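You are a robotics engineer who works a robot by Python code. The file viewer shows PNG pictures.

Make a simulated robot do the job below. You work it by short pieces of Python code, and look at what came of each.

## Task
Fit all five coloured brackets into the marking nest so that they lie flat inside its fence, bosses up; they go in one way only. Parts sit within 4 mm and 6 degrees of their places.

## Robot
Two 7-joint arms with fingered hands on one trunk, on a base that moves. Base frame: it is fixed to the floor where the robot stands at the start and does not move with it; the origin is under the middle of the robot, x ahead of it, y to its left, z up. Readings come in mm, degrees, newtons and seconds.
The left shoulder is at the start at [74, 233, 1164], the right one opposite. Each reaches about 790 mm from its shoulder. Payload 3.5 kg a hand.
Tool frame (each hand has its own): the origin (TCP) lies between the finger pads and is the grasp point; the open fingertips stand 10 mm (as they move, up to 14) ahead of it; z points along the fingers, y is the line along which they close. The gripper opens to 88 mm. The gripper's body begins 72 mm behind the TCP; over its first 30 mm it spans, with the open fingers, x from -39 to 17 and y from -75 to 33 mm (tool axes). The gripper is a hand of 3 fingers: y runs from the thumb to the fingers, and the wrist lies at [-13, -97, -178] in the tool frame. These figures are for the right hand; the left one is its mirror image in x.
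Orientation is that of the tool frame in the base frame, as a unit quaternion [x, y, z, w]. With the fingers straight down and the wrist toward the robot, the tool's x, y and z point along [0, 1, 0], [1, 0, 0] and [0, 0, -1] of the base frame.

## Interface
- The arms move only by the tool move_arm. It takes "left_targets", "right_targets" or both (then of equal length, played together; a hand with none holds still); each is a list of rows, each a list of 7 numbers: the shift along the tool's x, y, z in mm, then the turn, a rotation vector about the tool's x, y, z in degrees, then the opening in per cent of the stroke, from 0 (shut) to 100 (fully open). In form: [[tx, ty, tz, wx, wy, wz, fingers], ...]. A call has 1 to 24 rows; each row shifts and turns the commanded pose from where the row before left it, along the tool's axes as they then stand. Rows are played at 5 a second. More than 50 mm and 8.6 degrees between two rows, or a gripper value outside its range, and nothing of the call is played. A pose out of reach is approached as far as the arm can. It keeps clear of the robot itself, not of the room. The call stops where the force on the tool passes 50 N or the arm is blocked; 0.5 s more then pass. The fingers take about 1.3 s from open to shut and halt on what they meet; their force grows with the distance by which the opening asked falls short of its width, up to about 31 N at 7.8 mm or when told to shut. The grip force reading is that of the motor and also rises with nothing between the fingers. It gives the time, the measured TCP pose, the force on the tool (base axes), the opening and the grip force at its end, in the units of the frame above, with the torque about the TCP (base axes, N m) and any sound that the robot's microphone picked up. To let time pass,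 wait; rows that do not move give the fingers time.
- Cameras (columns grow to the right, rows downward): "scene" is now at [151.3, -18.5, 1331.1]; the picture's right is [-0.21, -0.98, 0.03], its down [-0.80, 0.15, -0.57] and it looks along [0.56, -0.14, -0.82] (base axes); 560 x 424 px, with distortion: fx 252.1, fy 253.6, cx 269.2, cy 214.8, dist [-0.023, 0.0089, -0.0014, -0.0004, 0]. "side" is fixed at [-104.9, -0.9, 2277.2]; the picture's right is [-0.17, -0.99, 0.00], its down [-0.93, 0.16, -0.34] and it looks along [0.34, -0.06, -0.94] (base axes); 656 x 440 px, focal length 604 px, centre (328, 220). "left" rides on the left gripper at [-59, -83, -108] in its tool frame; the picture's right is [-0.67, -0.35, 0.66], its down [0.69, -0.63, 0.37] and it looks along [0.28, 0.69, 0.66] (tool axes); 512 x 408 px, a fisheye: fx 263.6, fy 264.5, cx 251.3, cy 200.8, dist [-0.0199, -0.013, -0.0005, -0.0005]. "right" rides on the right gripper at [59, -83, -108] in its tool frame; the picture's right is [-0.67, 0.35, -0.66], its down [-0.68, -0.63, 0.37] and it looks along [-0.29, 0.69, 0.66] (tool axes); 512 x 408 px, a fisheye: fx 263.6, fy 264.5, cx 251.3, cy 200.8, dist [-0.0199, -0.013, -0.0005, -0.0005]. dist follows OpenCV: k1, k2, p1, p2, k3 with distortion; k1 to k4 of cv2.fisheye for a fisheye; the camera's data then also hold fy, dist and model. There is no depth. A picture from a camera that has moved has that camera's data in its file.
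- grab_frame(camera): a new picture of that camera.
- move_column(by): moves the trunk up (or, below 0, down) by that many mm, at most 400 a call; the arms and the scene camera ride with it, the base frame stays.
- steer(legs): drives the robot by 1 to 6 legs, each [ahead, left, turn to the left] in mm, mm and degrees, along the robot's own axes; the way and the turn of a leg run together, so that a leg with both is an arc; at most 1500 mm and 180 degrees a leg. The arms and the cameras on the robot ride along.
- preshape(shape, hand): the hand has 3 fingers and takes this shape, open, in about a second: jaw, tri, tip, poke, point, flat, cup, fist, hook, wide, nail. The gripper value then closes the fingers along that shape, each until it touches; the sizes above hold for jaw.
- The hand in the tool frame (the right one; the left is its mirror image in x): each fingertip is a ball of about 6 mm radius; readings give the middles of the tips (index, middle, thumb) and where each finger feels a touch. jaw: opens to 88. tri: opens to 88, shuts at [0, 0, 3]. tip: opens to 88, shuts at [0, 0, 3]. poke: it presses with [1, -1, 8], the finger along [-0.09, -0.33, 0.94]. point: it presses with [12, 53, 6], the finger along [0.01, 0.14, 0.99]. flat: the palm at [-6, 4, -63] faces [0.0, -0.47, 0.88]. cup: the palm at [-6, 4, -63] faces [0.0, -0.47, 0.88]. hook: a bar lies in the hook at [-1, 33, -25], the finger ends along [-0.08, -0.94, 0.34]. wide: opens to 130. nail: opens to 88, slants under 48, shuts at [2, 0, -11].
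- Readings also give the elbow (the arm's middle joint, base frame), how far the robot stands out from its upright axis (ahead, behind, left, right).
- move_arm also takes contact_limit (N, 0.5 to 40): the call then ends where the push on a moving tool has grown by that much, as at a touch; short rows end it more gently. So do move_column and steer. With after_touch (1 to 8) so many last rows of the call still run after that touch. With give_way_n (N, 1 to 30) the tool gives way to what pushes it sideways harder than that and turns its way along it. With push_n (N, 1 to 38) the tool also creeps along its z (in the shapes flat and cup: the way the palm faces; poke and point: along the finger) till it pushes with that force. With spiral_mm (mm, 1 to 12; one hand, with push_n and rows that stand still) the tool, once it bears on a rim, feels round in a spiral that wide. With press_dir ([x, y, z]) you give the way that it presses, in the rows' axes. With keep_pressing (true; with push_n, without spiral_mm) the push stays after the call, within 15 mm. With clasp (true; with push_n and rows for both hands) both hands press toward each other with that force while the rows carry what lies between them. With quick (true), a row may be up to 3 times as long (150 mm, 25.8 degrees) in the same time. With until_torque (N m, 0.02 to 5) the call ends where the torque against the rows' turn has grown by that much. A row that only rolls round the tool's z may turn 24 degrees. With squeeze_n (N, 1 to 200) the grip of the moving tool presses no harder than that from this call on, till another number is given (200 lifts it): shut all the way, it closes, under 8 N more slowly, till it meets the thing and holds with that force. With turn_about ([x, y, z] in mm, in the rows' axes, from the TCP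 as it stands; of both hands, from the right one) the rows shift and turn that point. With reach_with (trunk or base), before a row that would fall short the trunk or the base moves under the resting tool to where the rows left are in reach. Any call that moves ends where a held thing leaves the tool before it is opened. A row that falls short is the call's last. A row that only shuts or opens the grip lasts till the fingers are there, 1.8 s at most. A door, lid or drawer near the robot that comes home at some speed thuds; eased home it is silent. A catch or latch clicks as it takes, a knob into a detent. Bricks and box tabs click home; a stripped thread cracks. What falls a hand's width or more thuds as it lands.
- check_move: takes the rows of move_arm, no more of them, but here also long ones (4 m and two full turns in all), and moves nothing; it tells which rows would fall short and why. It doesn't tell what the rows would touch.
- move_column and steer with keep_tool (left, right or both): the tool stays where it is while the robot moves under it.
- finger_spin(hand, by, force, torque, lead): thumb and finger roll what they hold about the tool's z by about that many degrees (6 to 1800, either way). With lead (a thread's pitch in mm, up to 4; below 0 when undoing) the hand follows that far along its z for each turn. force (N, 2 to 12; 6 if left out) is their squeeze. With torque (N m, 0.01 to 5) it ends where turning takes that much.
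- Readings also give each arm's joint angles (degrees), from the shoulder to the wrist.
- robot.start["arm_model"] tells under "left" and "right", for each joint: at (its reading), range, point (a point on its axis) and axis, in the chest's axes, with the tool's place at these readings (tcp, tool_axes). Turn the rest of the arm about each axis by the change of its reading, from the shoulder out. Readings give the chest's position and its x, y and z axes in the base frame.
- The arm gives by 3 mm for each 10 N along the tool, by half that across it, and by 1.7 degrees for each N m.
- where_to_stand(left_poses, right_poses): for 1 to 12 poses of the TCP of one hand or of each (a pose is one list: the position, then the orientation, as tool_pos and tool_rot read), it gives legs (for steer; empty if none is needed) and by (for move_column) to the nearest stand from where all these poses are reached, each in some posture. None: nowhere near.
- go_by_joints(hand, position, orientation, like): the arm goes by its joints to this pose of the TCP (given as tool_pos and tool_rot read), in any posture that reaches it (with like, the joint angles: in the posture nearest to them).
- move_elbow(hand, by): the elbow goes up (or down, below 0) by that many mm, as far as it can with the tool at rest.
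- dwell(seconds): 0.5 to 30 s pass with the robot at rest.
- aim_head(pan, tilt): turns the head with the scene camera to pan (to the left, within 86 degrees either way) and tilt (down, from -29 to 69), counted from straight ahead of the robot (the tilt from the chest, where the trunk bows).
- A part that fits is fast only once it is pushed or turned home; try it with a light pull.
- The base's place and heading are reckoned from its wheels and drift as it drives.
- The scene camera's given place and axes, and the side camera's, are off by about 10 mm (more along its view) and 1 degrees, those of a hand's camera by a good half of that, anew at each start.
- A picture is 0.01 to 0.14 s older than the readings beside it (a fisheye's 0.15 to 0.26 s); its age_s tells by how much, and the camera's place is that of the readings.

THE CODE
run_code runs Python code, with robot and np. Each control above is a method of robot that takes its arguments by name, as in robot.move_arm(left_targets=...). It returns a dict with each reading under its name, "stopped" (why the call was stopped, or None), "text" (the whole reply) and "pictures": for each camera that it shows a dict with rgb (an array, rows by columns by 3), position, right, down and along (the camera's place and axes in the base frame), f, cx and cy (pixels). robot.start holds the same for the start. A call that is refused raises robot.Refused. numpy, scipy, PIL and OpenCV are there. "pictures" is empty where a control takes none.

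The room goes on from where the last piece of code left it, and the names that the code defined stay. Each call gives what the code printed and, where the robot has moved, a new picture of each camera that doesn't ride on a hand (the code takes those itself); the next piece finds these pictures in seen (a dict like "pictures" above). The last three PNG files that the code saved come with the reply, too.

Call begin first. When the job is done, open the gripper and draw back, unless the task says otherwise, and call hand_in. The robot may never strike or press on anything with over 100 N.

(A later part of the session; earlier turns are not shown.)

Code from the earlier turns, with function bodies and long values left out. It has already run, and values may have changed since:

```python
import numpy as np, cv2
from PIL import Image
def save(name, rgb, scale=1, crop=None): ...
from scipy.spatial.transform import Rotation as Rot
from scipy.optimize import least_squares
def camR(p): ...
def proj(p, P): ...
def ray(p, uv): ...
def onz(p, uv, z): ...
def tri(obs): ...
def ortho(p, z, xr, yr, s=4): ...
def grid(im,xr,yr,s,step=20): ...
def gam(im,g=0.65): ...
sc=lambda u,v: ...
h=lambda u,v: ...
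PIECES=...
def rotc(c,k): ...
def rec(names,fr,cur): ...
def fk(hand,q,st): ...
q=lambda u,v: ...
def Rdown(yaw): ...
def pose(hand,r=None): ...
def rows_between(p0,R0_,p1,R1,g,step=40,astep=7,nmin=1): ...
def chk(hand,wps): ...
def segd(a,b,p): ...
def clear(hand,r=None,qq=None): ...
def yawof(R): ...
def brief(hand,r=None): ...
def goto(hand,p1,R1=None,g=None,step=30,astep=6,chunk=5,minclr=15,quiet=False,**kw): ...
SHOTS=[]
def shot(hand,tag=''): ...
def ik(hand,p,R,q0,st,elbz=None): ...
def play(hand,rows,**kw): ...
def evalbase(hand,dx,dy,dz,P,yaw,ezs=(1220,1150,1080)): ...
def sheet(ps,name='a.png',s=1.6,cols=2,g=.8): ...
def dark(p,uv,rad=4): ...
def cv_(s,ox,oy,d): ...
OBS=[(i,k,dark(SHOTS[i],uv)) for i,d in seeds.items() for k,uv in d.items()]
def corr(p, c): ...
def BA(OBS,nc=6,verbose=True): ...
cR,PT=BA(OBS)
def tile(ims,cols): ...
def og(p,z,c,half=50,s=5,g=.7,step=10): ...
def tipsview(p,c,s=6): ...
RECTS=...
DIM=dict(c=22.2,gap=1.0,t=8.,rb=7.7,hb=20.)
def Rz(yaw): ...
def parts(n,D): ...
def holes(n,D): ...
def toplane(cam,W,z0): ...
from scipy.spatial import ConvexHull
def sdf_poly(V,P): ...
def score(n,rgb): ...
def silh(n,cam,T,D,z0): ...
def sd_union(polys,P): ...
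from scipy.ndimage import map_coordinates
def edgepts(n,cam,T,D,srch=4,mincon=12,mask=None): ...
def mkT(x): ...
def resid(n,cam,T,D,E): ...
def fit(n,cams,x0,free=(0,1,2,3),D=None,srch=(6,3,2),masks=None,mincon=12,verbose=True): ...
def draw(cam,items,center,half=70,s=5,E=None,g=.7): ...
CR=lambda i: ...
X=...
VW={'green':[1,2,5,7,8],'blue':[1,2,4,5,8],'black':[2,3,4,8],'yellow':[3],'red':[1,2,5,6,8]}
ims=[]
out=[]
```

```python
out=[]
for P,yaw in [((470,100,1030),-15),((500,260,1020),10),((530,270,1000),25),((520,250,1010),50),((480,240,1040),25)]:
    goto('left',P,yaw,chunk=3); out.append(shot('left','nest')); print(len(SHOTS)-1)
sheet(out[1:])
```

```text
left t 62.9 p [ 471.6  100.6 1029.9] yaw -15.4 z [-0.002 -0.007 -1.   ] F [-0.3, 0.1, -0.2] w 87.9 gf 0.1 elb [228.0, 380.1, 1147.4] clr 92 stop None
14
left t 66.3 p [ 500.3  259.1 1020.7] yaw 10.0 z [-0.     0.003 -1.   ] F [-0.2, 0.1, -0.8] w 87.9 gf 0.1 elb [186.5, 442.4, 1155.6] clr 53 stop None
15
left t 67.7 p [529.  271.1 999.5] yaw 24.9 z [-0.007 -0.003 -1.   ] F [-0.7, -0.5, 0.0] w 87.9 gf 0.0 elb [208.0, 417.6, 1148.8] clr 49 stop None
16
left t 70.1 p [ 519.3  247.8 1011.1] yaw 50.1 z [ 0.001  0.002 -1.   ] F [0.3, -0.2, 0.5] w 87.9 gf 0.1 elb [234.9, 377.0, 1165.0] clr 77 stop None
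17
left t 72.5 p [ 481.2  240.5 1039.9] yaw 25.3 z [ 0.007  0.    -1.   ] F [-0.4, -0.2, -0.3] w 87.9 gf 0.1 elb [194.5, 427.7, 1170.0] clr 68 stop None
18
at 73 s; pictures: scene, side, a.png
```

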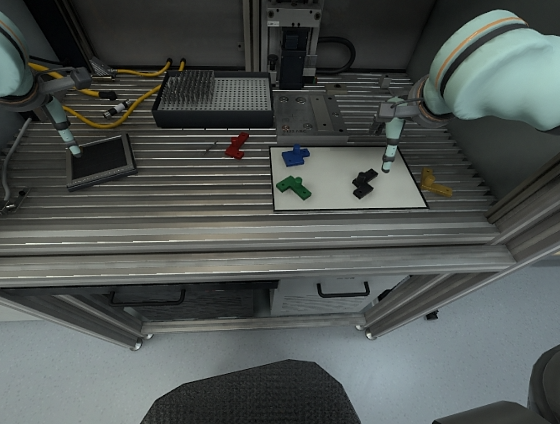

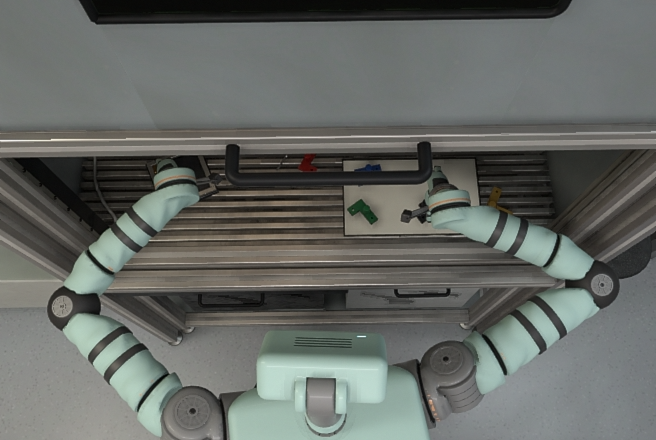

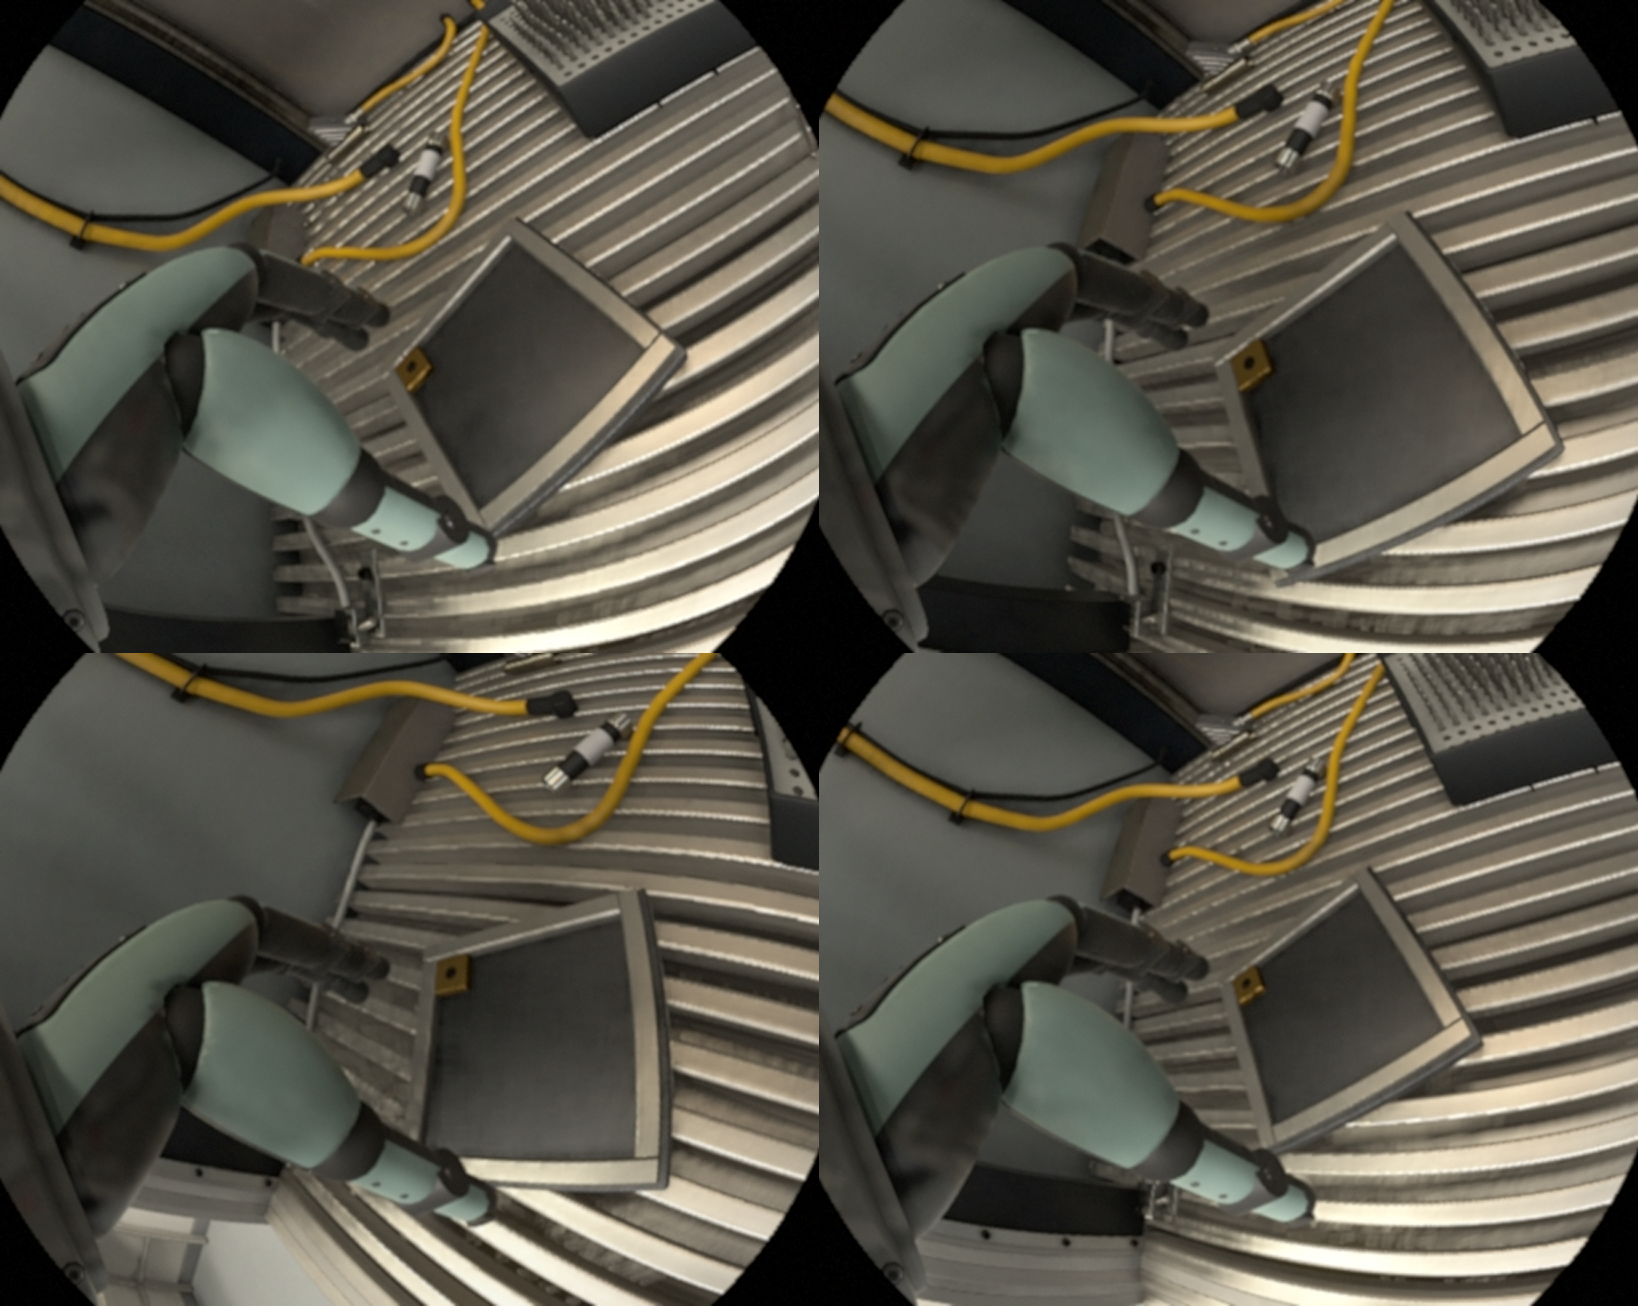

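```python
seedsL={9:cv_(1.6,0,0,dict(r0=(551,183),r1=(500,159),g0=(711,113),g1=(745,87),b0=(639,80))),
10:cv_(1.6,819,0,dict(r0=(1311,282),r1=(1250,251),g0=(1506,170),g1=(1547,124),b0=(1410,134))),
11:cv_(1.6,0,653,dict(r0=(543,991),r1=(467,927),b0=(690,812),g0=(807,891),p1=(573,685))),
12:cv_(1.6,819,653,dict(r0=(1435,1056),r1=(1407,925))),
13:cv_(1.6,0,0,dict(r0=(444,451),r1=(361,426),b0=(508,237),g0=(635,243),g1=(660,166),p1=(379,171))),
15:cv_(1.6,0,0,dict(o=(411,367))),16:cv_(1.6,819,0,dict(o=(1249,363))),17:cv_(1.6,0,653,dict(o=(450,972))),18:cv_(1.6,819,653,dict(o=(1246,984)))}
OBSL=[(i,k,dark(SHOTS[i],uv)) for i,d in seedsL.items() for k,uv in d.items()]
cL,PTL=BA(OBSL)
for k,v in PTL.items(): print(k,np.round(v,1),np.round(v-PT[k],1) if k in PT else '')
Image.fromarray(np.vstack([tipsview(SHOTS[13],cL),tipsview(SHOTS[17],cL)])).save('b.png')
Image.fromarray(tile([og(corr(SHOTS[i],cL),PTL['o'][2],(540,250),90,4.5) for i in (15,16,17,18)],2)).save('a.png')
```

```text
c [-0.16  0.73 -0.91  2.65 -7.13  4.5 ] rms 0.44999594797464193
sd [0.23 0.23 0.21 6.49 3.77 6.69]
9 [-0.32  0.46] [0.34 0.36]
10 [ 0.2  -0.68] [0.2  0.18]
11 [0.35 0.16] [0.3  0.54]
12 [-0.29 -0.16] [0.22 0.03]
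13 [-0.16  0.13] [0.35 0.21]
15 [0.01 0.75] [0. 0.]
16 [ 0.04 -0.3 ] [0. 0.]
17 [-0.06  0.23] [0. 0.]
18 [ 0.01 -0.56] [0. 0.]
b0 [ 462.  -184.8  931.9] [ -0.4 -10.   -0.5]
g0 [ 390.4 -148.7  933.1] [-2.5 -8.1  0.7]
g1 [ 360.3 -185.6  936.3] [-3.2 -4.9  3.7]
o [580.6 301.7 943.3] 
p1 [ 568.  -306.6  944.2] [ -1.3 -10.7   2.8]
r0 [511.  -65.7 934. ] [-4.3 -5.5  8.2]
r1 [574.7 -87.9 936.7] [-6.1 -4.7  8.9]
at 73 s; pictures: b.png, a.png
```

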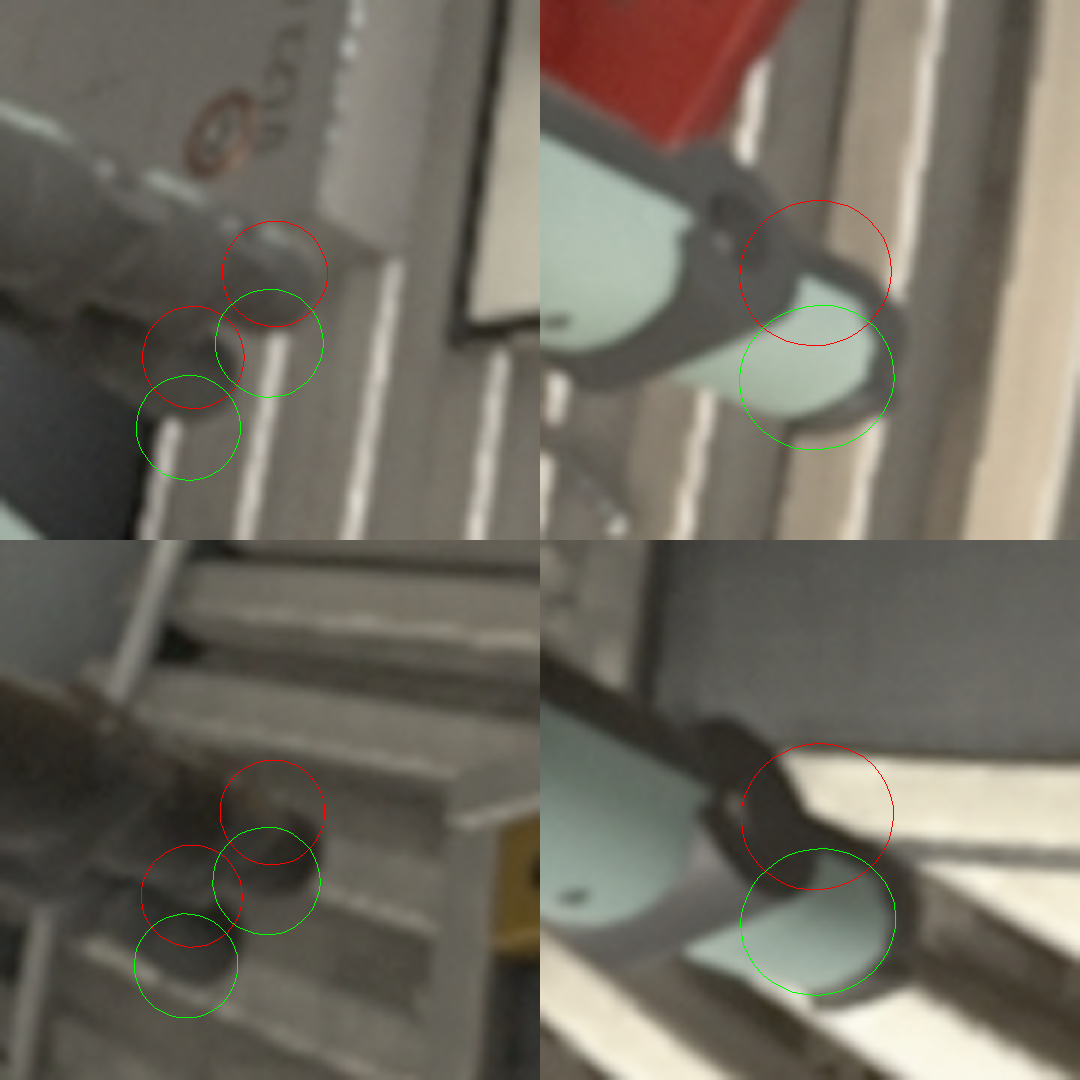

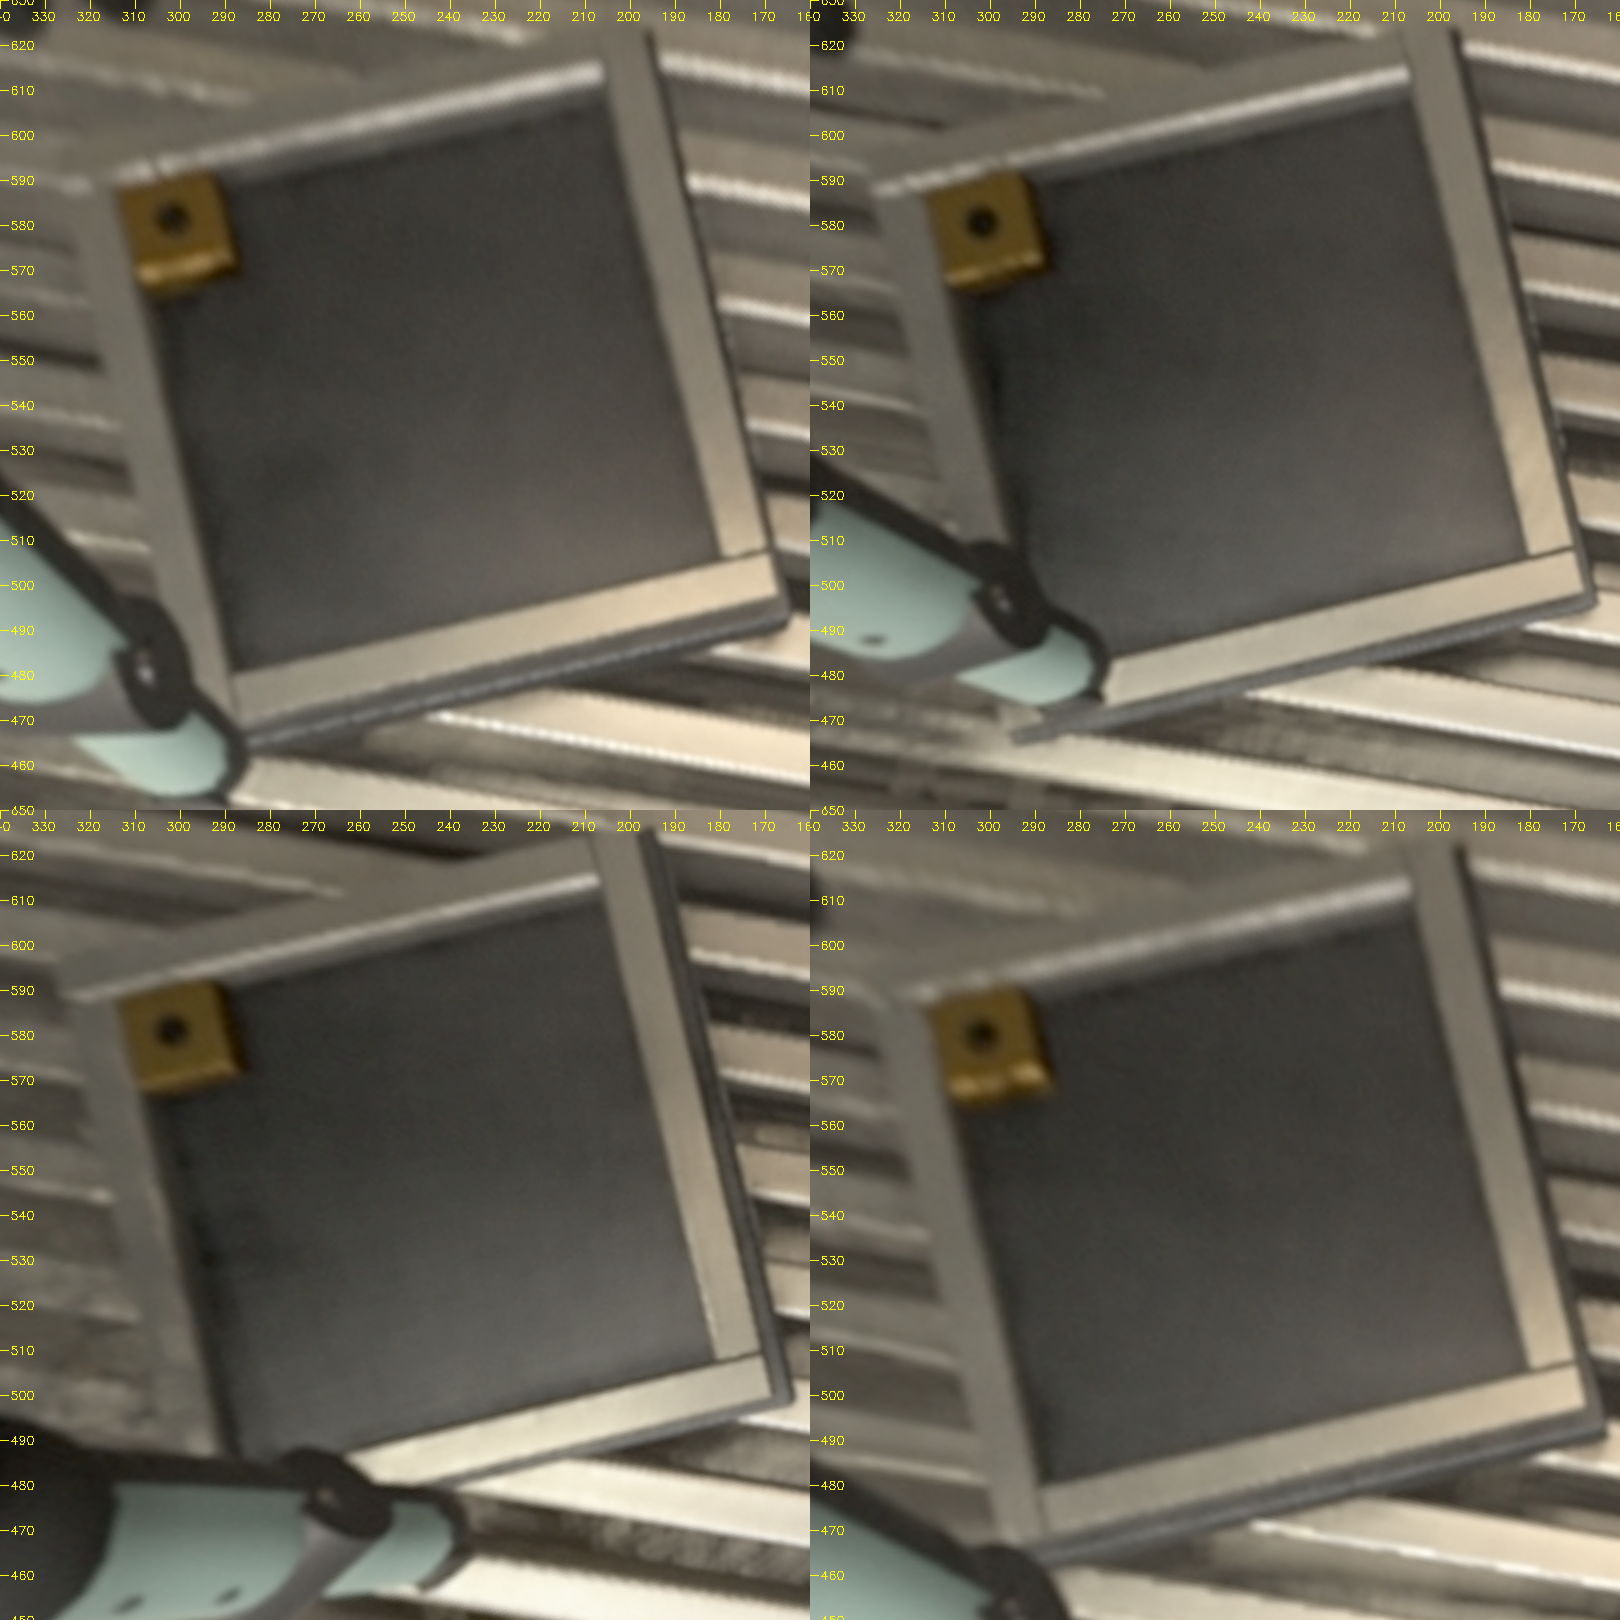

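```python
def stack(hand,q=90):
    A=np.stack([p['rgb'] for p in SHOTS if p['hand']==hand]).astype(np.float32)
    return np.percentile(A,q,axis=0).astype(np.uint8)
ims=[]
for hand,i,c in (('left',17,cL),('right',5,cR)):
    p=dict(SHOTS[i]); p['rgb']=stack(hand,85); ims.append(tipsview(p,c))
    tips=np.array(p['st'][hand+'_fingertips']); W=tips@p['tR'].T+p['tp']; print(hand,proj(p,W).astype(int)-45,proj(p,W),proj(corr(p,c),W))
Image.fromarray(np.vstack(ims)).save('b.png')
for i in (9,13,17,18,5,7):
    p=SHOTS[i]; print(i,np.round(p['tR'].T@(p['position']-p['tp']),2),np.round(camR(p)@p['tR'],4).ravel())
```

```text
left [[190 145]
 [176 158]
 [247 280]] [[235.00147262 190.00546605]
 [221.53385852 203.93043204]
 [292.8231261  325.74341647]] [[233.9952331  201.42837854]
 [220.61320782 215.56279741]
 [292.98388471 343.28165288]]
right [[221 146]
 [233 159]
 [164 281]] [[266.93484722 191.29336054]
 [278.53005264 204.8737228 ]
 [209.06262173 326.58800175]] [[261.28375301 194.27757561]
 [273.19357787 208.04160273]
 [199.99579401 333.72118925]]
9 [ -60.57  -84.45 -108.07] [-0.6683 -0.348   0.6575  0.687  -0.6277  0.3661  0.2853  0.6964  0.6585]
13 [ -59.71  -82.48 -108.4 ] [-0.6695 -0.351   0.6547  0.6871 -0.6276  0.3661  0.2824  0.6949  0.6613]
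17 [ -59.17  -85.07 -107.  ] [-0.6705 -0.3477  0.6554  0.6848 -0.6299  0.3664  0.2854  0.6945  0.6605]
18 [ -60.15  -86.39 -107.3 ] [-0.6693 -0.3471  0.657   0.6849 -0.631   0.3643  0.2881  0.6938  0.66  ]
5 [  59.54  -84.92 -109.04] [-0.6683  0.3511 -0.6558 -0.6872 -0.6289  0.3637 -0.2847  0.6937  0.6616]
7 [  58.99  -81.95 -108.86] [-0.6711  0.349  -0.6541 -0.6848 -0.6299  0.3665 -0.284   0.6939  0.6617]
at 73 s; pictures: b.png
```

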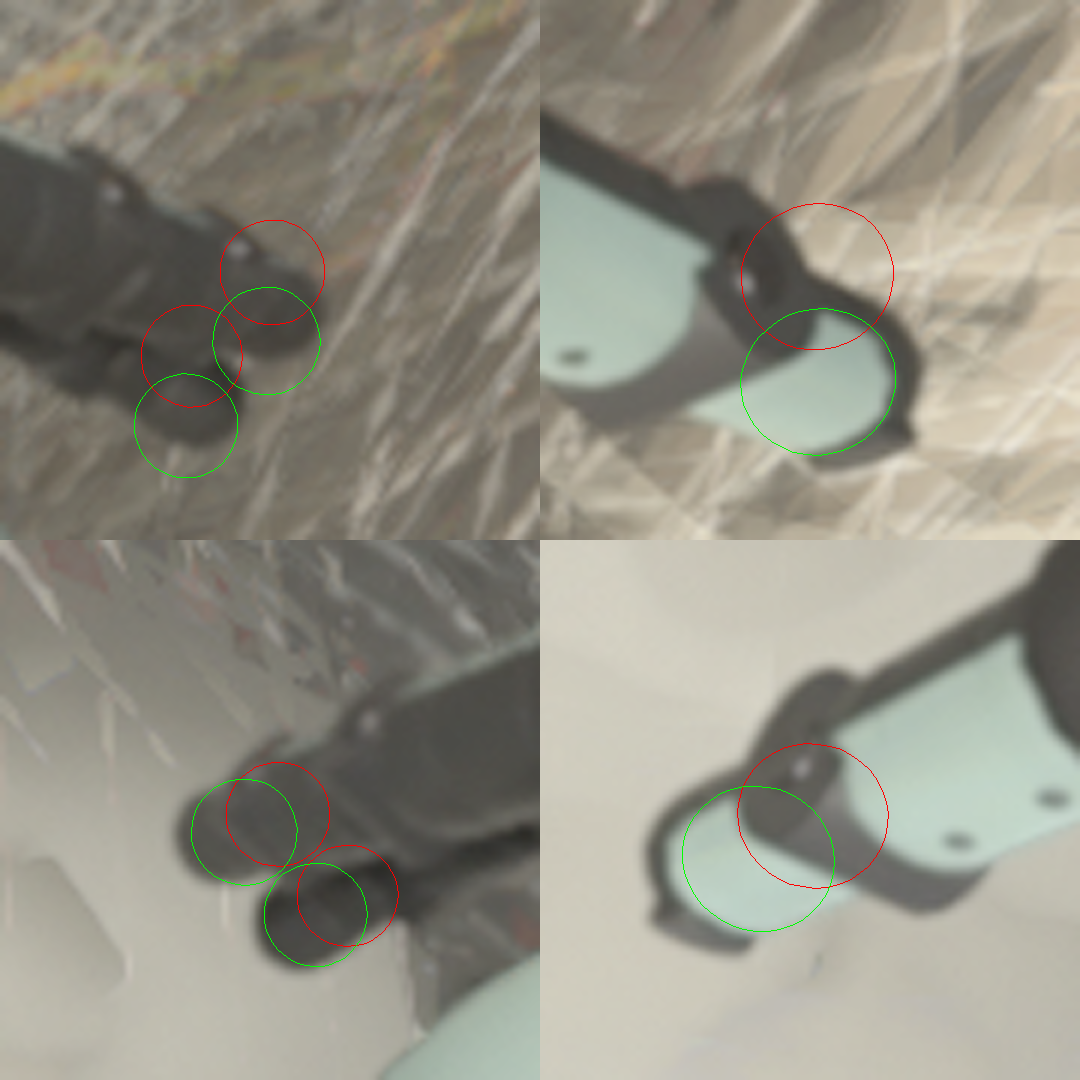

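```python
MOUNT={}
for hand in ('left','right'):
    ps=[p for p in SHOTS if p['hand']==hand]
    ts=np.array([p['tR'].T@(p['position']-p['tp']) for p in ps]); Rs=Rot.from_matrix([camR(p)@p['tR'] for p in ps])
    MOUNT[hand]=(Rs.mean().as_matrix(),ts.mean(0))
    for p,t,R in zip(ps,ts,Rs):
        print(hand,p['tp'],round(yawof(p['tR'])),np.round(p['tR']@(t-ts.mean(0)),1),np.round(np.degrees((Rs.mean().inv()*R).as_rotvec()),2),p['age_s'],p['st']['chest position'])
def fromtool(p):
    q=dict(p); Rm,tm=MOUNT[p['hand']]
    q['right'],q['down'],q['along']=Rm@p['tR'].T; q['position']=p['tp']+p['tR']@tm
    return q
S_orig=list(SHOTS)
SHOTS[:]=[fromtool(p) for p in S_orig]
cR2,PT2=BA(OBS); cL2,PTL2=BA(OBSL)
for k,v in PTL2.items(): print(k,np.round(v,1),np.round(v-PT2[k],1) if k in PT2 else '')
SHOTS[:]=S_orig
```

```text
left [ 478.2  229.9 1062.1] 0 [-0.4 -0.1 -0.8] [-0.02 -0.06 -0.12] 0.2 [15.9, -0.7, 1147.9]
left [ 418.6  118.  1061.4] -25 [-0.3 -1.  -0. ] [ 0.12 -0.11 -0.06] 0.181 [-93.9, 0.9, 1150.2]
left [ 449.7   29.4 1031.2] -35 [ 1.4 -0.3 -0.8] [-0.13  0.05 -0.01] 0.201 [-93.3, -2.0, 1148.9]
left [ 501.7   -9.7 1007.1] -26 [1.  0.4 0.9] [ 0.01  0.15 -0.05] 0.187 [-93.9, 0.1, 1149.9]
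left [ 519.3   -9.9 1010.7] 10 [-0.6 -0.1 -0.2] [-0.02  0.16  0.17] 0.191 [-93.9, -0.1, 1149.9]
left [ 470.3  -59.7 1009.3] -60 [ 0.9 -1.9  0.3] [-0.04  0.04 -0.16] 0.181 [-94.0, 0.1, 1149.9]
left [ 471.4  100.7 1030.1] -15 [ 0.1 -0.2 -0.5] [-0.   -0.13 -0.11] 0.203 [-94.1, -0.8, 1149.2]
left [ 500.3  258.6 1021. ] 10 [-1.   0.4  1.8] [ 0.01  0.1  -0.11] 0.191 [-94.0, -0.5, 1149.2]
left [528.8 271.1 999.4] 25 [ 0.  -0.4  1.2] [ 0.08 -0.08  0.24] 0.176 [-93.8, -0.7, 1149.2]
left [ 519.1  249.4 1010.9] 50 [-0.6 -0.1 -1.1] [0.01 0.01 0.07] 0.196 [-94.2, -0.7, 1148.8]
left [ 481.4  240.3 1040.4] 25 [-1.4 -1.3 -0.8] [-0.01 -0.14  0.15] 0.2 [-94.6, -0.4, 1148.8]
right [ 402.2 -200.5 1068.7] 0 [0.7 0.1 0.6] [ 0.08 -0.04  0.04] 0.252 [-92.0, 1.1, 1148.9]
right [ 329.6 -259.3 1049.2] -25 [-0.2  0.3 -0.3] [-0.08 -0.03 -0.  ] 0.256 [-94.2, -0.5, 1147.4]
right [ 319.3 -398.6 1021.3] -35 [ 0.2 -0.5 -0.5] [0.01 0.   0.06] 0.227 [-94.1, -1.0, 1148.8]
right [ 351.2 -292.7  998.6] -50 [-1.4  0.6 -0.6] [ 0.04 -0.01 -0.11] 0.231 [-93.4, -0.2, 1148.4]
right [ 370.8 -178.  1005.1] -40 [-0.8  0.9  1.4] [-0.12  0.12  0.11] 0.251 [-93.0, 0.3, 1148.4]
right [ 398.1 -141.4 1010.1] 0 [ 0.4  1.3 -0.9] [ 0.15  0.05 -0.22] 0.257 [-92.9, 0.2, 1148.1]
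right [ 419.6 -180.7 1020.9] 45 [1.6 1.  1.3] [-0.06 -0.06 -0.01] 0.228 [-92.9, -0.2, 1148.1]
right [ 401.3 -258.5 1010.5] 30 [-0.4 -0.6 -1. ] [-0.02 -0.04  0.11] 0.247 [-94.4, 0.1, 1150.7]
c [ 0.19 -0.18  0.58  8.17 -5.2   0.23] rms 0.5399576353324301
sd [0.13 0.15 0.09 7.14 4.01 7.2 ]
1 [-0.19  0.2 ] [0.27 0.29]
2 [ 0.22 -0.46] [0.13 0.33]
3 [-0.14  0.41] [0.15 0.21]
4 [-0.1  -0.43] [0.3  0.22]
5 [0.11 0.44] [0.2  0.53]
6 [ 0.03 -0.25] [0.26 0.63]
7 [ 0.36 -0.61] [0.34 0.14]
8 [-0.27  1.15] [0.15 0.69]
c [ 0.2   0.2  -0.36 -4.56 -7.04  5.52] rms 0.3760514431869425
sd [0.17 0.17 0.15 5.82 3.28 5.97]
9 [-0.07 -0.16] [0.34 0.5 ]
10 [0.1  0.02] [0.15 0.11]
11 [0.08 0.46] [0.11 0.59]
12 [-0.06 -0.3 ] [0.16 0.02]
13 [-0.06 -0.1 ] [0.16 0.22]
15 [-0.31  0.09] [0. 0.]
16 [-0.64 -0.49] [0. 0.]
17 [0.24 0.51] [0. 0.]
18 [0.84 0.1 ] [0. 0.]
b0 [ 464.  -178.   939.7] [ 1.8 -2.5  0.1]
g0 [ 393.9 -144.6  939.8] [ 1.  -2.5  0.2]
g1 [ 364.7 -183.1  941.3] [ 0.7 -1.   2.4]
o [577.4 302.3 950.1] 
p1 [ 567.3 -293.8  951.6] [-1.2  0.9  2.8]
r0 [512.3 -61.7 938.9] [-0.6  0.1  5.2]
r1 [576.9 -83.5 939.3] [-0.5  0.2  3.4]
at 73 s; pictures: none, as the robot has not moved
```

```python
def avgcam(p):
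    q=fromtool(p); o=dict(p)
    R=Rot.from_matrix([camR(p),camR(q)]).mean().as_matrix()
    o['right'],o['down'],o['along']=R; o['position']=(p['position']+q['position'])/2
    Rm,tm=MOUNT[p['hand']]; o['tR']=R.T@Rm; o['tp']=o['position']-o['tR']@tm
    return o
def toolcam(hand,c):
    p=[s for s in SHOTS if s['hand']==hand][0]; q=dict(p); Rm,tm=MOUNT[hand]
    q['right'],q['down'],q['along']=Rm; q['position']=tm
    return corr(q,c)
TIPS={'left':(np.array([[-5.1,49.1,2.4],[9.5,49.9,2.7],[-0.1,-50.5,1.5]]),np.array([[235.4,195.9],[221.6,210.2],[296.9,343.7]])),
'right':(np.array([[4.9,49.5,2.1],[-8.7,49.9,3.1],[-0.4,-50.5,1.1]]),np.array([[258.75,194.4],[271.6,208.6],[195.25,334.3]]))}
def BA2(OBS,hand):
    names=sorted({k for i,k,uv in OBS}); vs=sorted({o[0] for o in OBS}); base={i:avgcam(SHOTS[i]) for i in vs}
    X0=[tri([(base[i],uv) for i,kk,uv in OBS if kk==k])[0] for k in names]; nv=len(vs)
    def f(x):
        c=x[:6]; d=x[6:6+6*nv].reshape(-1,6); Xp=x[6+6*nv:].reshape(-1,3)
        cams={i:corr(base[i],c+d[j]) for j,i in enumerate(vs)}
        e=[(proj(cams[i],Xp[names.index(k)])-uv)/.3 for i,k,uv in OBS]
        tp=(proj(toolcam(hand,c),TIPS[hand][0])-TIPS[hand][1])/np.array([[1.5],[1.5],[3]])
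        ex=[]
        for a_,b_,n in [('r0','r1',10),('g0','g1',5),('b0','b1',5),('k0','k1',10)]:
            if a_ in names and b_ in names: ex.append((Xp[names.index(a_)][2]-Xp[names.index(b_)][2])/.3)
        return np.concatenate([np.ravel(e),tp.ravel(),ex,c[:3]/.6,c[3:6]/5,(d/[.07,.07,.07,.5,.5,.5]).ravel()])
    s=least_squares(f,np.concatenate([np.zeros(6+6*nv),np.ravel(X0)]),loss='soft_l1',f_scale=2)
    cov=np.linalg.inv(s.jac.T@s.jac)
    print(hand,'c',np.round(s.x[:6],2),'sd',np.round(np.sqrt(np.diag(cov))[:6],2),'cost',s.cost,'tips',np.round(proj(toolcam(hand,s.x[:6]),TIPS[hand][0])-TIPS[hand][1],1).tolist())
    return s.x[:6],dict(zip(names,s.x[6+6*nv:].reshape(-1,3)))
cR,PT=BA2(OBS,'right'); cL,PTL=BA2(OBSL,'left')
for k in sorted(set(PT)|set(PTL)): print(k,np.round(PT[k],1) if k in PT else '',np.round(PTL[k],1) if k in PTL else '')
CAL={'left':cL,'right':cR}
def cam(p):
    if isinstance(p,int): p=SHOTS[p]
    return corr(avgcam(p),CAL[p['hand']])
for n in X:
    X[n],Es=fit(n,[cam(i) for i in VW[n]],X[n],free=(0,1,2,3) if n!='yellow' else (0,1,3))
XL={}
XL['red'],Es=fit('red',[cam(i) for i in (9,10,11,12,13)],[546,-58,930,-37])
for i in (11,12): fit('red',[cam(i)],XL['red'])
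```

```text
right c [ 0.12 -0.19  0.52  5.07 -2.92  2.96] sd [0.14 0.12 0.12 0.68 0.56 0.82] cost 32.79086814552596 tips [[0.7, 0.8], [-0.1, 0.5], [1.2, 0.9]]
left c [ 0.26  0.05 -0.09  0.04 -4.54  8.76] sd [0.23 0.19 0.22 0.83 0.9  1.18] cost 11.649144967393827 tips [[-0.2, 1.0], [-0.4, 1.1], [-0.5, -1.0]]
b0 [ 462.7 -175.2  934.5] [ 462.4 -177.5  934.8]
b1 [ 488.1 -217.5  934.2] 
g0 [ 392.5 -141.8  935. ] [ 392.5 -144.   935.6]
g1 [ 363.6 -181.8  935. ] [ 363.8 -184.   935.6]
k0 [ 344.6 -301.1  934.6] 
k1 [ 393.2 -351.5  934.6] 
o  [577.8 303.1 941. ]
p1 [ 567.8 -294.2  944.9] [ 568.7 -297.6  943.5]
p2 [ 542.1 -330.9  941.8] 
r0 [512.8 -61.3 929.1] [512.5 -62.8 930.3]
r1 [580.1 -83.  929.3] [578.3 -84.7 930.3]
y [ 380.7 -491.5  929.2] 
green [ 383.66 -171.31  934.58 -152.18] n 944 mad 0.60 mean -0.29
blue [ 486.85 -195.98  933.55    3.68] n 1031 mad 0.49 mean -0.31
black [ 374.08 -311.06  935.13   25.61] n 981 mad 0.42 mean -0.09
yellow [ 345.61 -467.94  928.    -35.03] n 178 mad 0.22 mean -0.05
red [545.4  -56.61 927.77 -36.66] n 1239 mad 0.37 mean -0.22
red [543.73 -58.22 929.76 -36.58] n 1103 mad 0.41 mean -0.29
red [546.81 -59.34 926.94 -36.44] n 231 mad 0.27 mean -0.12
red [544.43 -57.94 926.67 -36.93] n 226 mad 0.20 mean -0.03
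at 73 s; pictures: none, as the robot has not moved
```

```python
def handmask(c,dil=4):
    # rough: mint-coloured pixels of the hand
    f=cv2.GaussianBlur(c['rgb'].astype(np.float32),(0,0),1.5); R,G,B=f[...,0],f[...,1],f[...,2]
    m=(G>1.08*R)&(B>0.98*R)&(G<1.5*R)&(B<1.05*G)&(G>45)
    m=cv2.morphologyEx(m.astype(np.uint8),cv2.MORPH_OPEN,np.ones((5,5)))
    return cv2.dilate(m,cv2.getStructuringElement(cv2.MORPH_ELLIPSE,(2*dil+1,2*dil+1)))>0
SIDES=[np.array([0,-1.]),np.array([1.,0]),np.array([0,1.]),np.array([-1.,0])]  # bottom,right,top,left (outward)
def nest_lines(c,N,a,d):
    R,t=mkT(N); cl=R.T@(c['position']-t); out=[]
    for nrm in SIDES:
        z=0 if cl[:2]@nrm>a else -d
        out.append((nrm,z))
    return out
def nest_edges(c,N,a,d,srch=3,mask=None,sides=(0,1,2,3),mincon=8):
    R,t=mkT(N); S=cv2.GaussianBlur((c['rgb'].astype(np.float32)).mean(2),(0,0),.6); ss=np.arange(-srch-2,srch+2.01,.25); E=[]
    for si,(nrm,z) in enumerate(nest_lines(c,N,a,d)):
        if si not in sides: continue
        tg=np.array([-nrm[1],nrm[0]]); s=np.arange(-a+4,a-4,1.5); P=a*nrm+s[:,None]*tg
        P=P[~((P[:,0]<-a+32)&(P[:,1]>a-32))]
        w=lambda P:np.c_[P,np.full(len(P),z)]@R.T+t
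        uv=proj(c,w(P)); T_=proj(c,w(P+tg))-uv; T_/=np.linalg.norm(T_,axis=1)[:,None]; nn=np.c_[T_[:,1],-T_[:,0]]
        un=proj(c,w(P+nrm))-uv; k=(un*nn).sum(1); nn*=np.sign(k)[:,None]; k=np.abs(k)
        for u,m,kk in zip(uv,nn,k):
            if not(8<u[0]<504 and 8<u[1]<400) or np.hypot(u[0]-c['cx'],u[1]-c['cy'])>258: continue
            if mask is not None and mask[int(u[1]),int(u[0])]: continue
            xy=u+ss[:,None]*m; v=map_coordinates(S,[xy[:,1],xy[:,0]],order=3,mode='nearest',prefilter=False)
            g=v[8:]-v[:-8]; sc_=ss[4:-4]; j=np.argmax(g)
            if g[j]<mincon*.5 or j<2 or j>len(g)-3: continue
            ww=np.clip(g-.6*g[j],0,None)*(np.abs(sc_-sc_[j])<2)
            E.append((si,z!=0,*(u+m*(ww*sc_).sum()/ww.sum()),kk))
    return np.array(E,float).reshape(-1,5)
def nest_res(c,N,a,d,E):
    R,t=mkT(N); D=ray(c,E[:,2:4])@R; cl=R.T@(c['position']-t); z=-d*E[:,1]
    P=cl+D*((z-cl[2])/D[:,2])[:,None]
    return ((P[:,:2]*np.array(SIDES)[E[:,0].astype(int)]).sum(1)-a)*E[:,4]
def nest_items(N,a,d):
    R,t=mkT(N); sq=np.array([[-a,-a],[a,-a],[a,a],[-a,a]])
    return [(np.c_[sq,np.zeros(4)]@R.T+t,(0,255,0)),(np.c_[sq,np.full(4,-d)]@R.T+t,(0,140,255))]
vs=[15,16,17,18]; cams=[cam(i) for i in vs]
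N=np.array([545,248,941,13.7]); a=55.5; d=8.
ohole={i:[o[2] for o in OBSL if o[0]==i][0] for i in vs}
for sr in (6,3,2):
    Es=[nest_edges(c,N,a,d,sr,handmask(c,14)) for c in cams]
    def f(x):
        e=[]
        for j,(c,E) in enumerate(zip(cams,Es)):
            dd=x[9+6*j:15+6*j]; c2=corr(c,dd)
            e.append(nest_res(c2,x[:4],x[4],x[5],E)*.5); R,t=mkT(x[:4])
            e.append((proj(c2,R@x[6:9]+t)-ohole[vs[j]])*2); e.append(dd/np.array([.07,.07,.07,.5,.5,.5])*.3)
        return np.concatenate(e)
    s=least_squares(f,np.concatenate([N,[a,d,-44,44,0],np.zeros(24)]),loss='soft_l1',f_scale=.3)
    N=s.x[:4]; a=s.x[4]; d=s.x[5]; print(np.round(s.x[:9],2),np.median(np.abs(s.fun)))
print(np.round(s.x[9:].reshape(-1,6),2))
Image.fromarray(tile([draw(corr(c,s.x[9+6*j:15+6*j]),nest_items(N,a,d),N[:3],135,3,E[:,2:4]) for j,(c,E) in enumerate(zip(cams,Es))],2)).save('a.png')
```

```text
[ 5.4615e+02  2.5075e+02  9.4157e+02  1.4280e+01  5.6610e+01  4.9300e+00
 -4.2590e+01  4.3500e+01 -2.9000e-01] 0.058700083608832665
[ 5.4625e+02  2.5068e+02  9.4168e+02  1.4280e+01  5.6580e+01  4.8500e+00
 -4.2500e+01  4.3410e+01 -2.0000e-01] 0.06142457403877914
[ 5.4623e+02  2.5066e+02  9.4170e+02  1.4280e+01  5.6570e+01  4.8400e+00
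 -4.2500e+01  4.3410e+01 -2.0000e-01] 0.062192962574783905
[[-0.05  0.01  0.13 -0.06  0.26  0.31]
 [-0.14 -0.05  0.03 -0.15 -0.06 -0.36]
 [-0.03 -0.04  0.25 -0.1   0.29 -0.11]
 [-0.06 -0.02  0.17  0.25 -0.43  0.18]]
at 73 s; pictures: a.png
```

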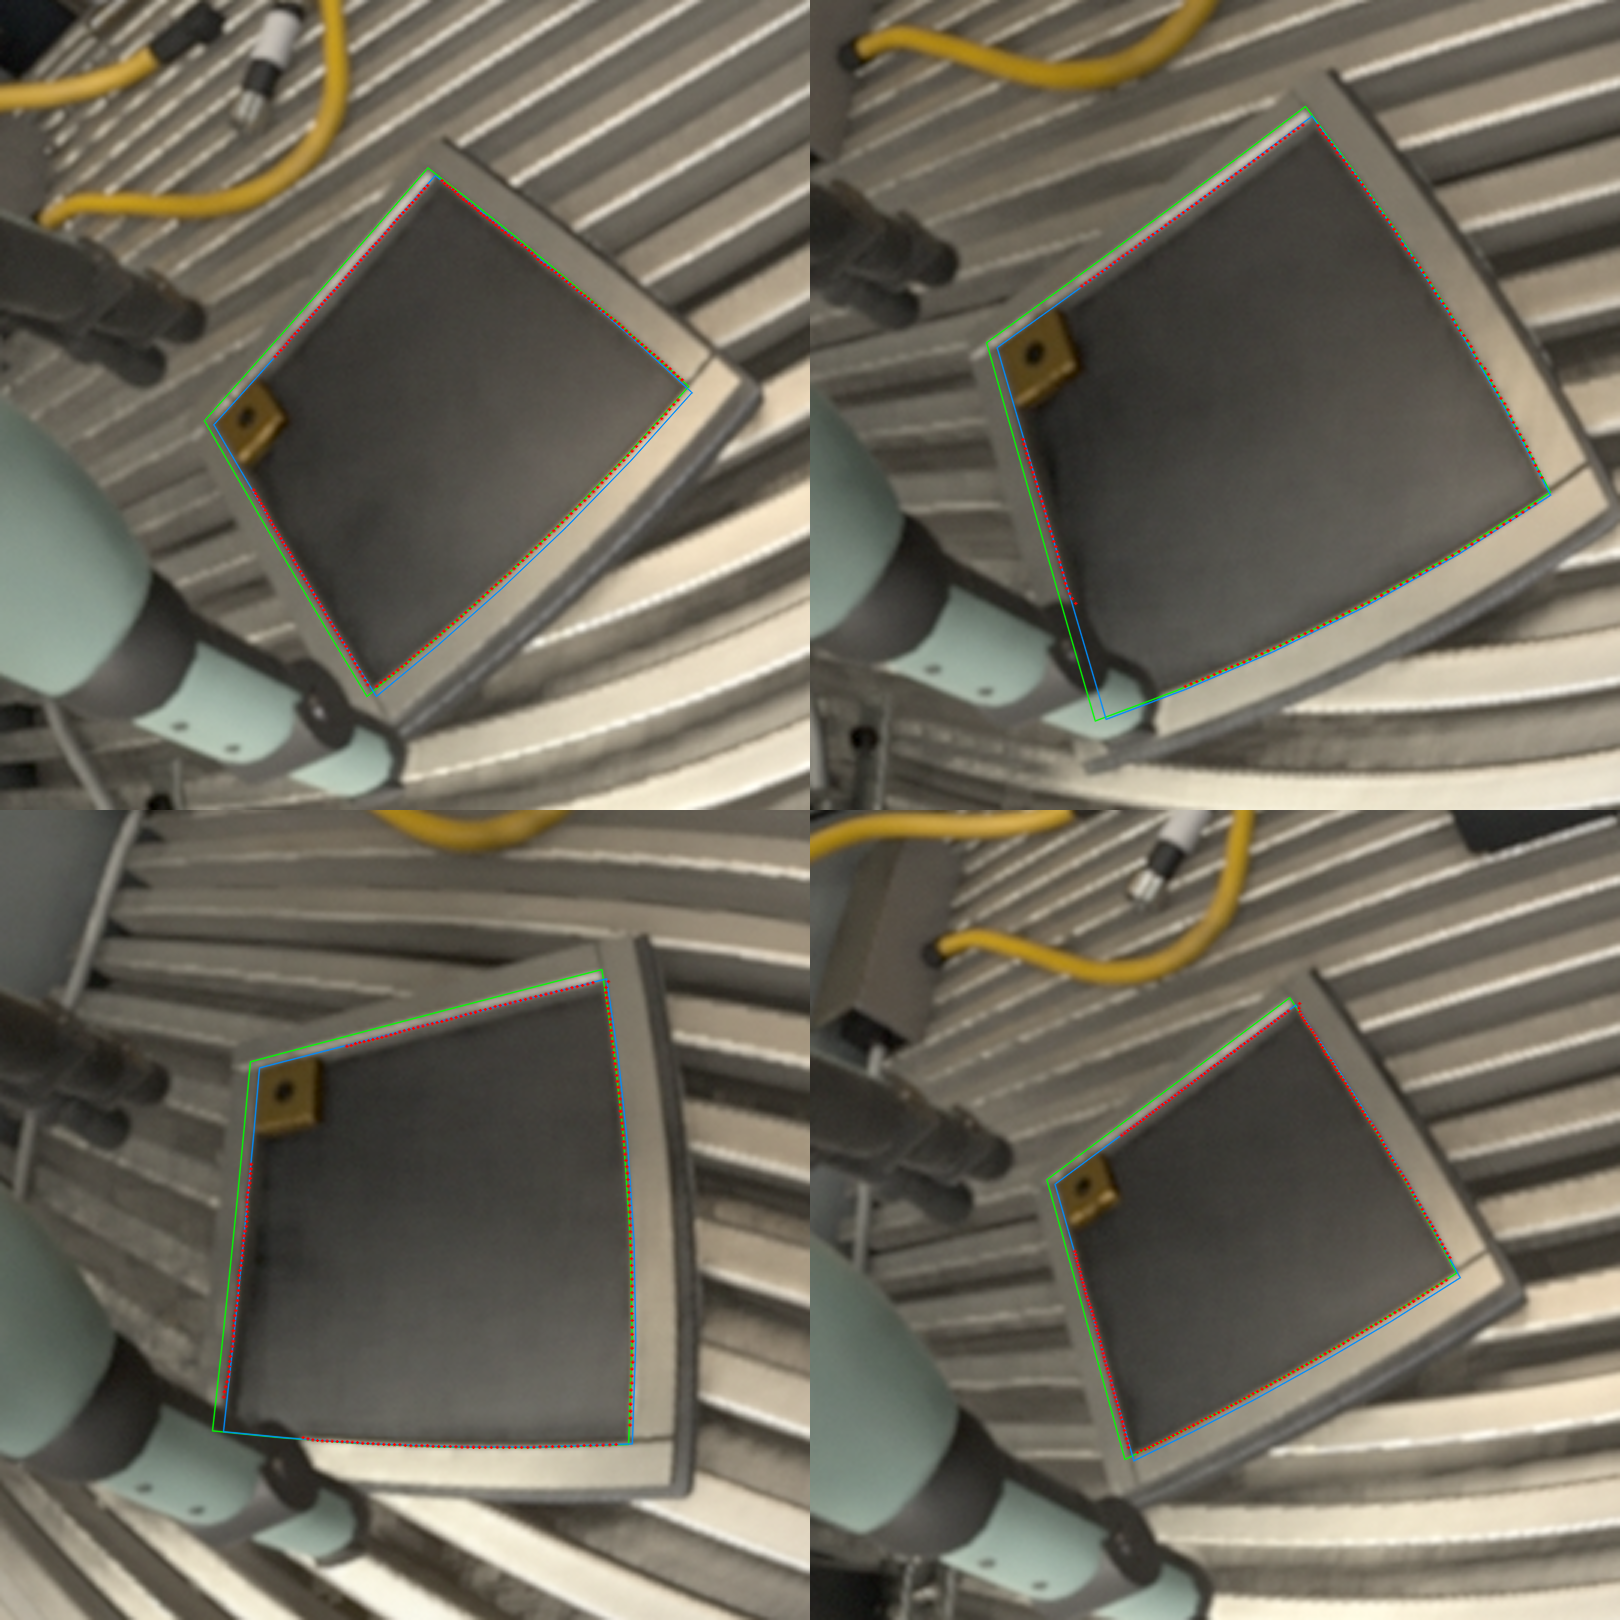

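```python
def nestview(c,N,z=0,lim=(-75,75,-75,75),s=5,g=.6,lines=True):
    R,t=mkT(N); xs=lim[0]+(np.arange(int((lim[1]-lim[0])*s))+.5)/s; ys=lim[3]-(np.arange(int((lim[3]-lim[2])*s))+.5)/s
    Xg,Yg=np.meshgrid(xs,ys); W=np.stack([Xg,Yg,np.full_like(Xg,z)],-1)@R.T+t
    uv=proj(c,W).astype(np.float32); im=gam(cv2.remap(c['rgb'],uv[...,0],uv[...,1],cv2.INTER_CUBIC),g).copy()
    if lines:
        for a_ in np.arange(-55,56,22):
            for b_ in np.arange(-55,56,22):
                cv2.drawMarker(im,(int((a_-lim[0])*s),int((lim[3]-b_)*s)),(0,255,255),cv2.MARKER_CROSS,9,1)
    return im
cams2=[corr(c,s.x[9+6*j:15+6*j]) for j,c in enumerate(cams)]
N1=N.copy(); N1[:3]+=mkT(N)[0]@np.array([1.2,-.6,0])
for c in cams2: print(np.round(mkT(N1)[0].T@(c['position']-N1[:3]),1))
Image.fromarray(tile([nestview(c,N1,0,s=5.4) for c in cams2],2)).save('a.png')
```

```text
[  34.1 -122.3  183.5]
[ 47.6 -74.3 163.2]
[ 86.5 -53.  172.4]
[  67.4 -128.3  201.8]
at 73 s; pictures: a.png
```

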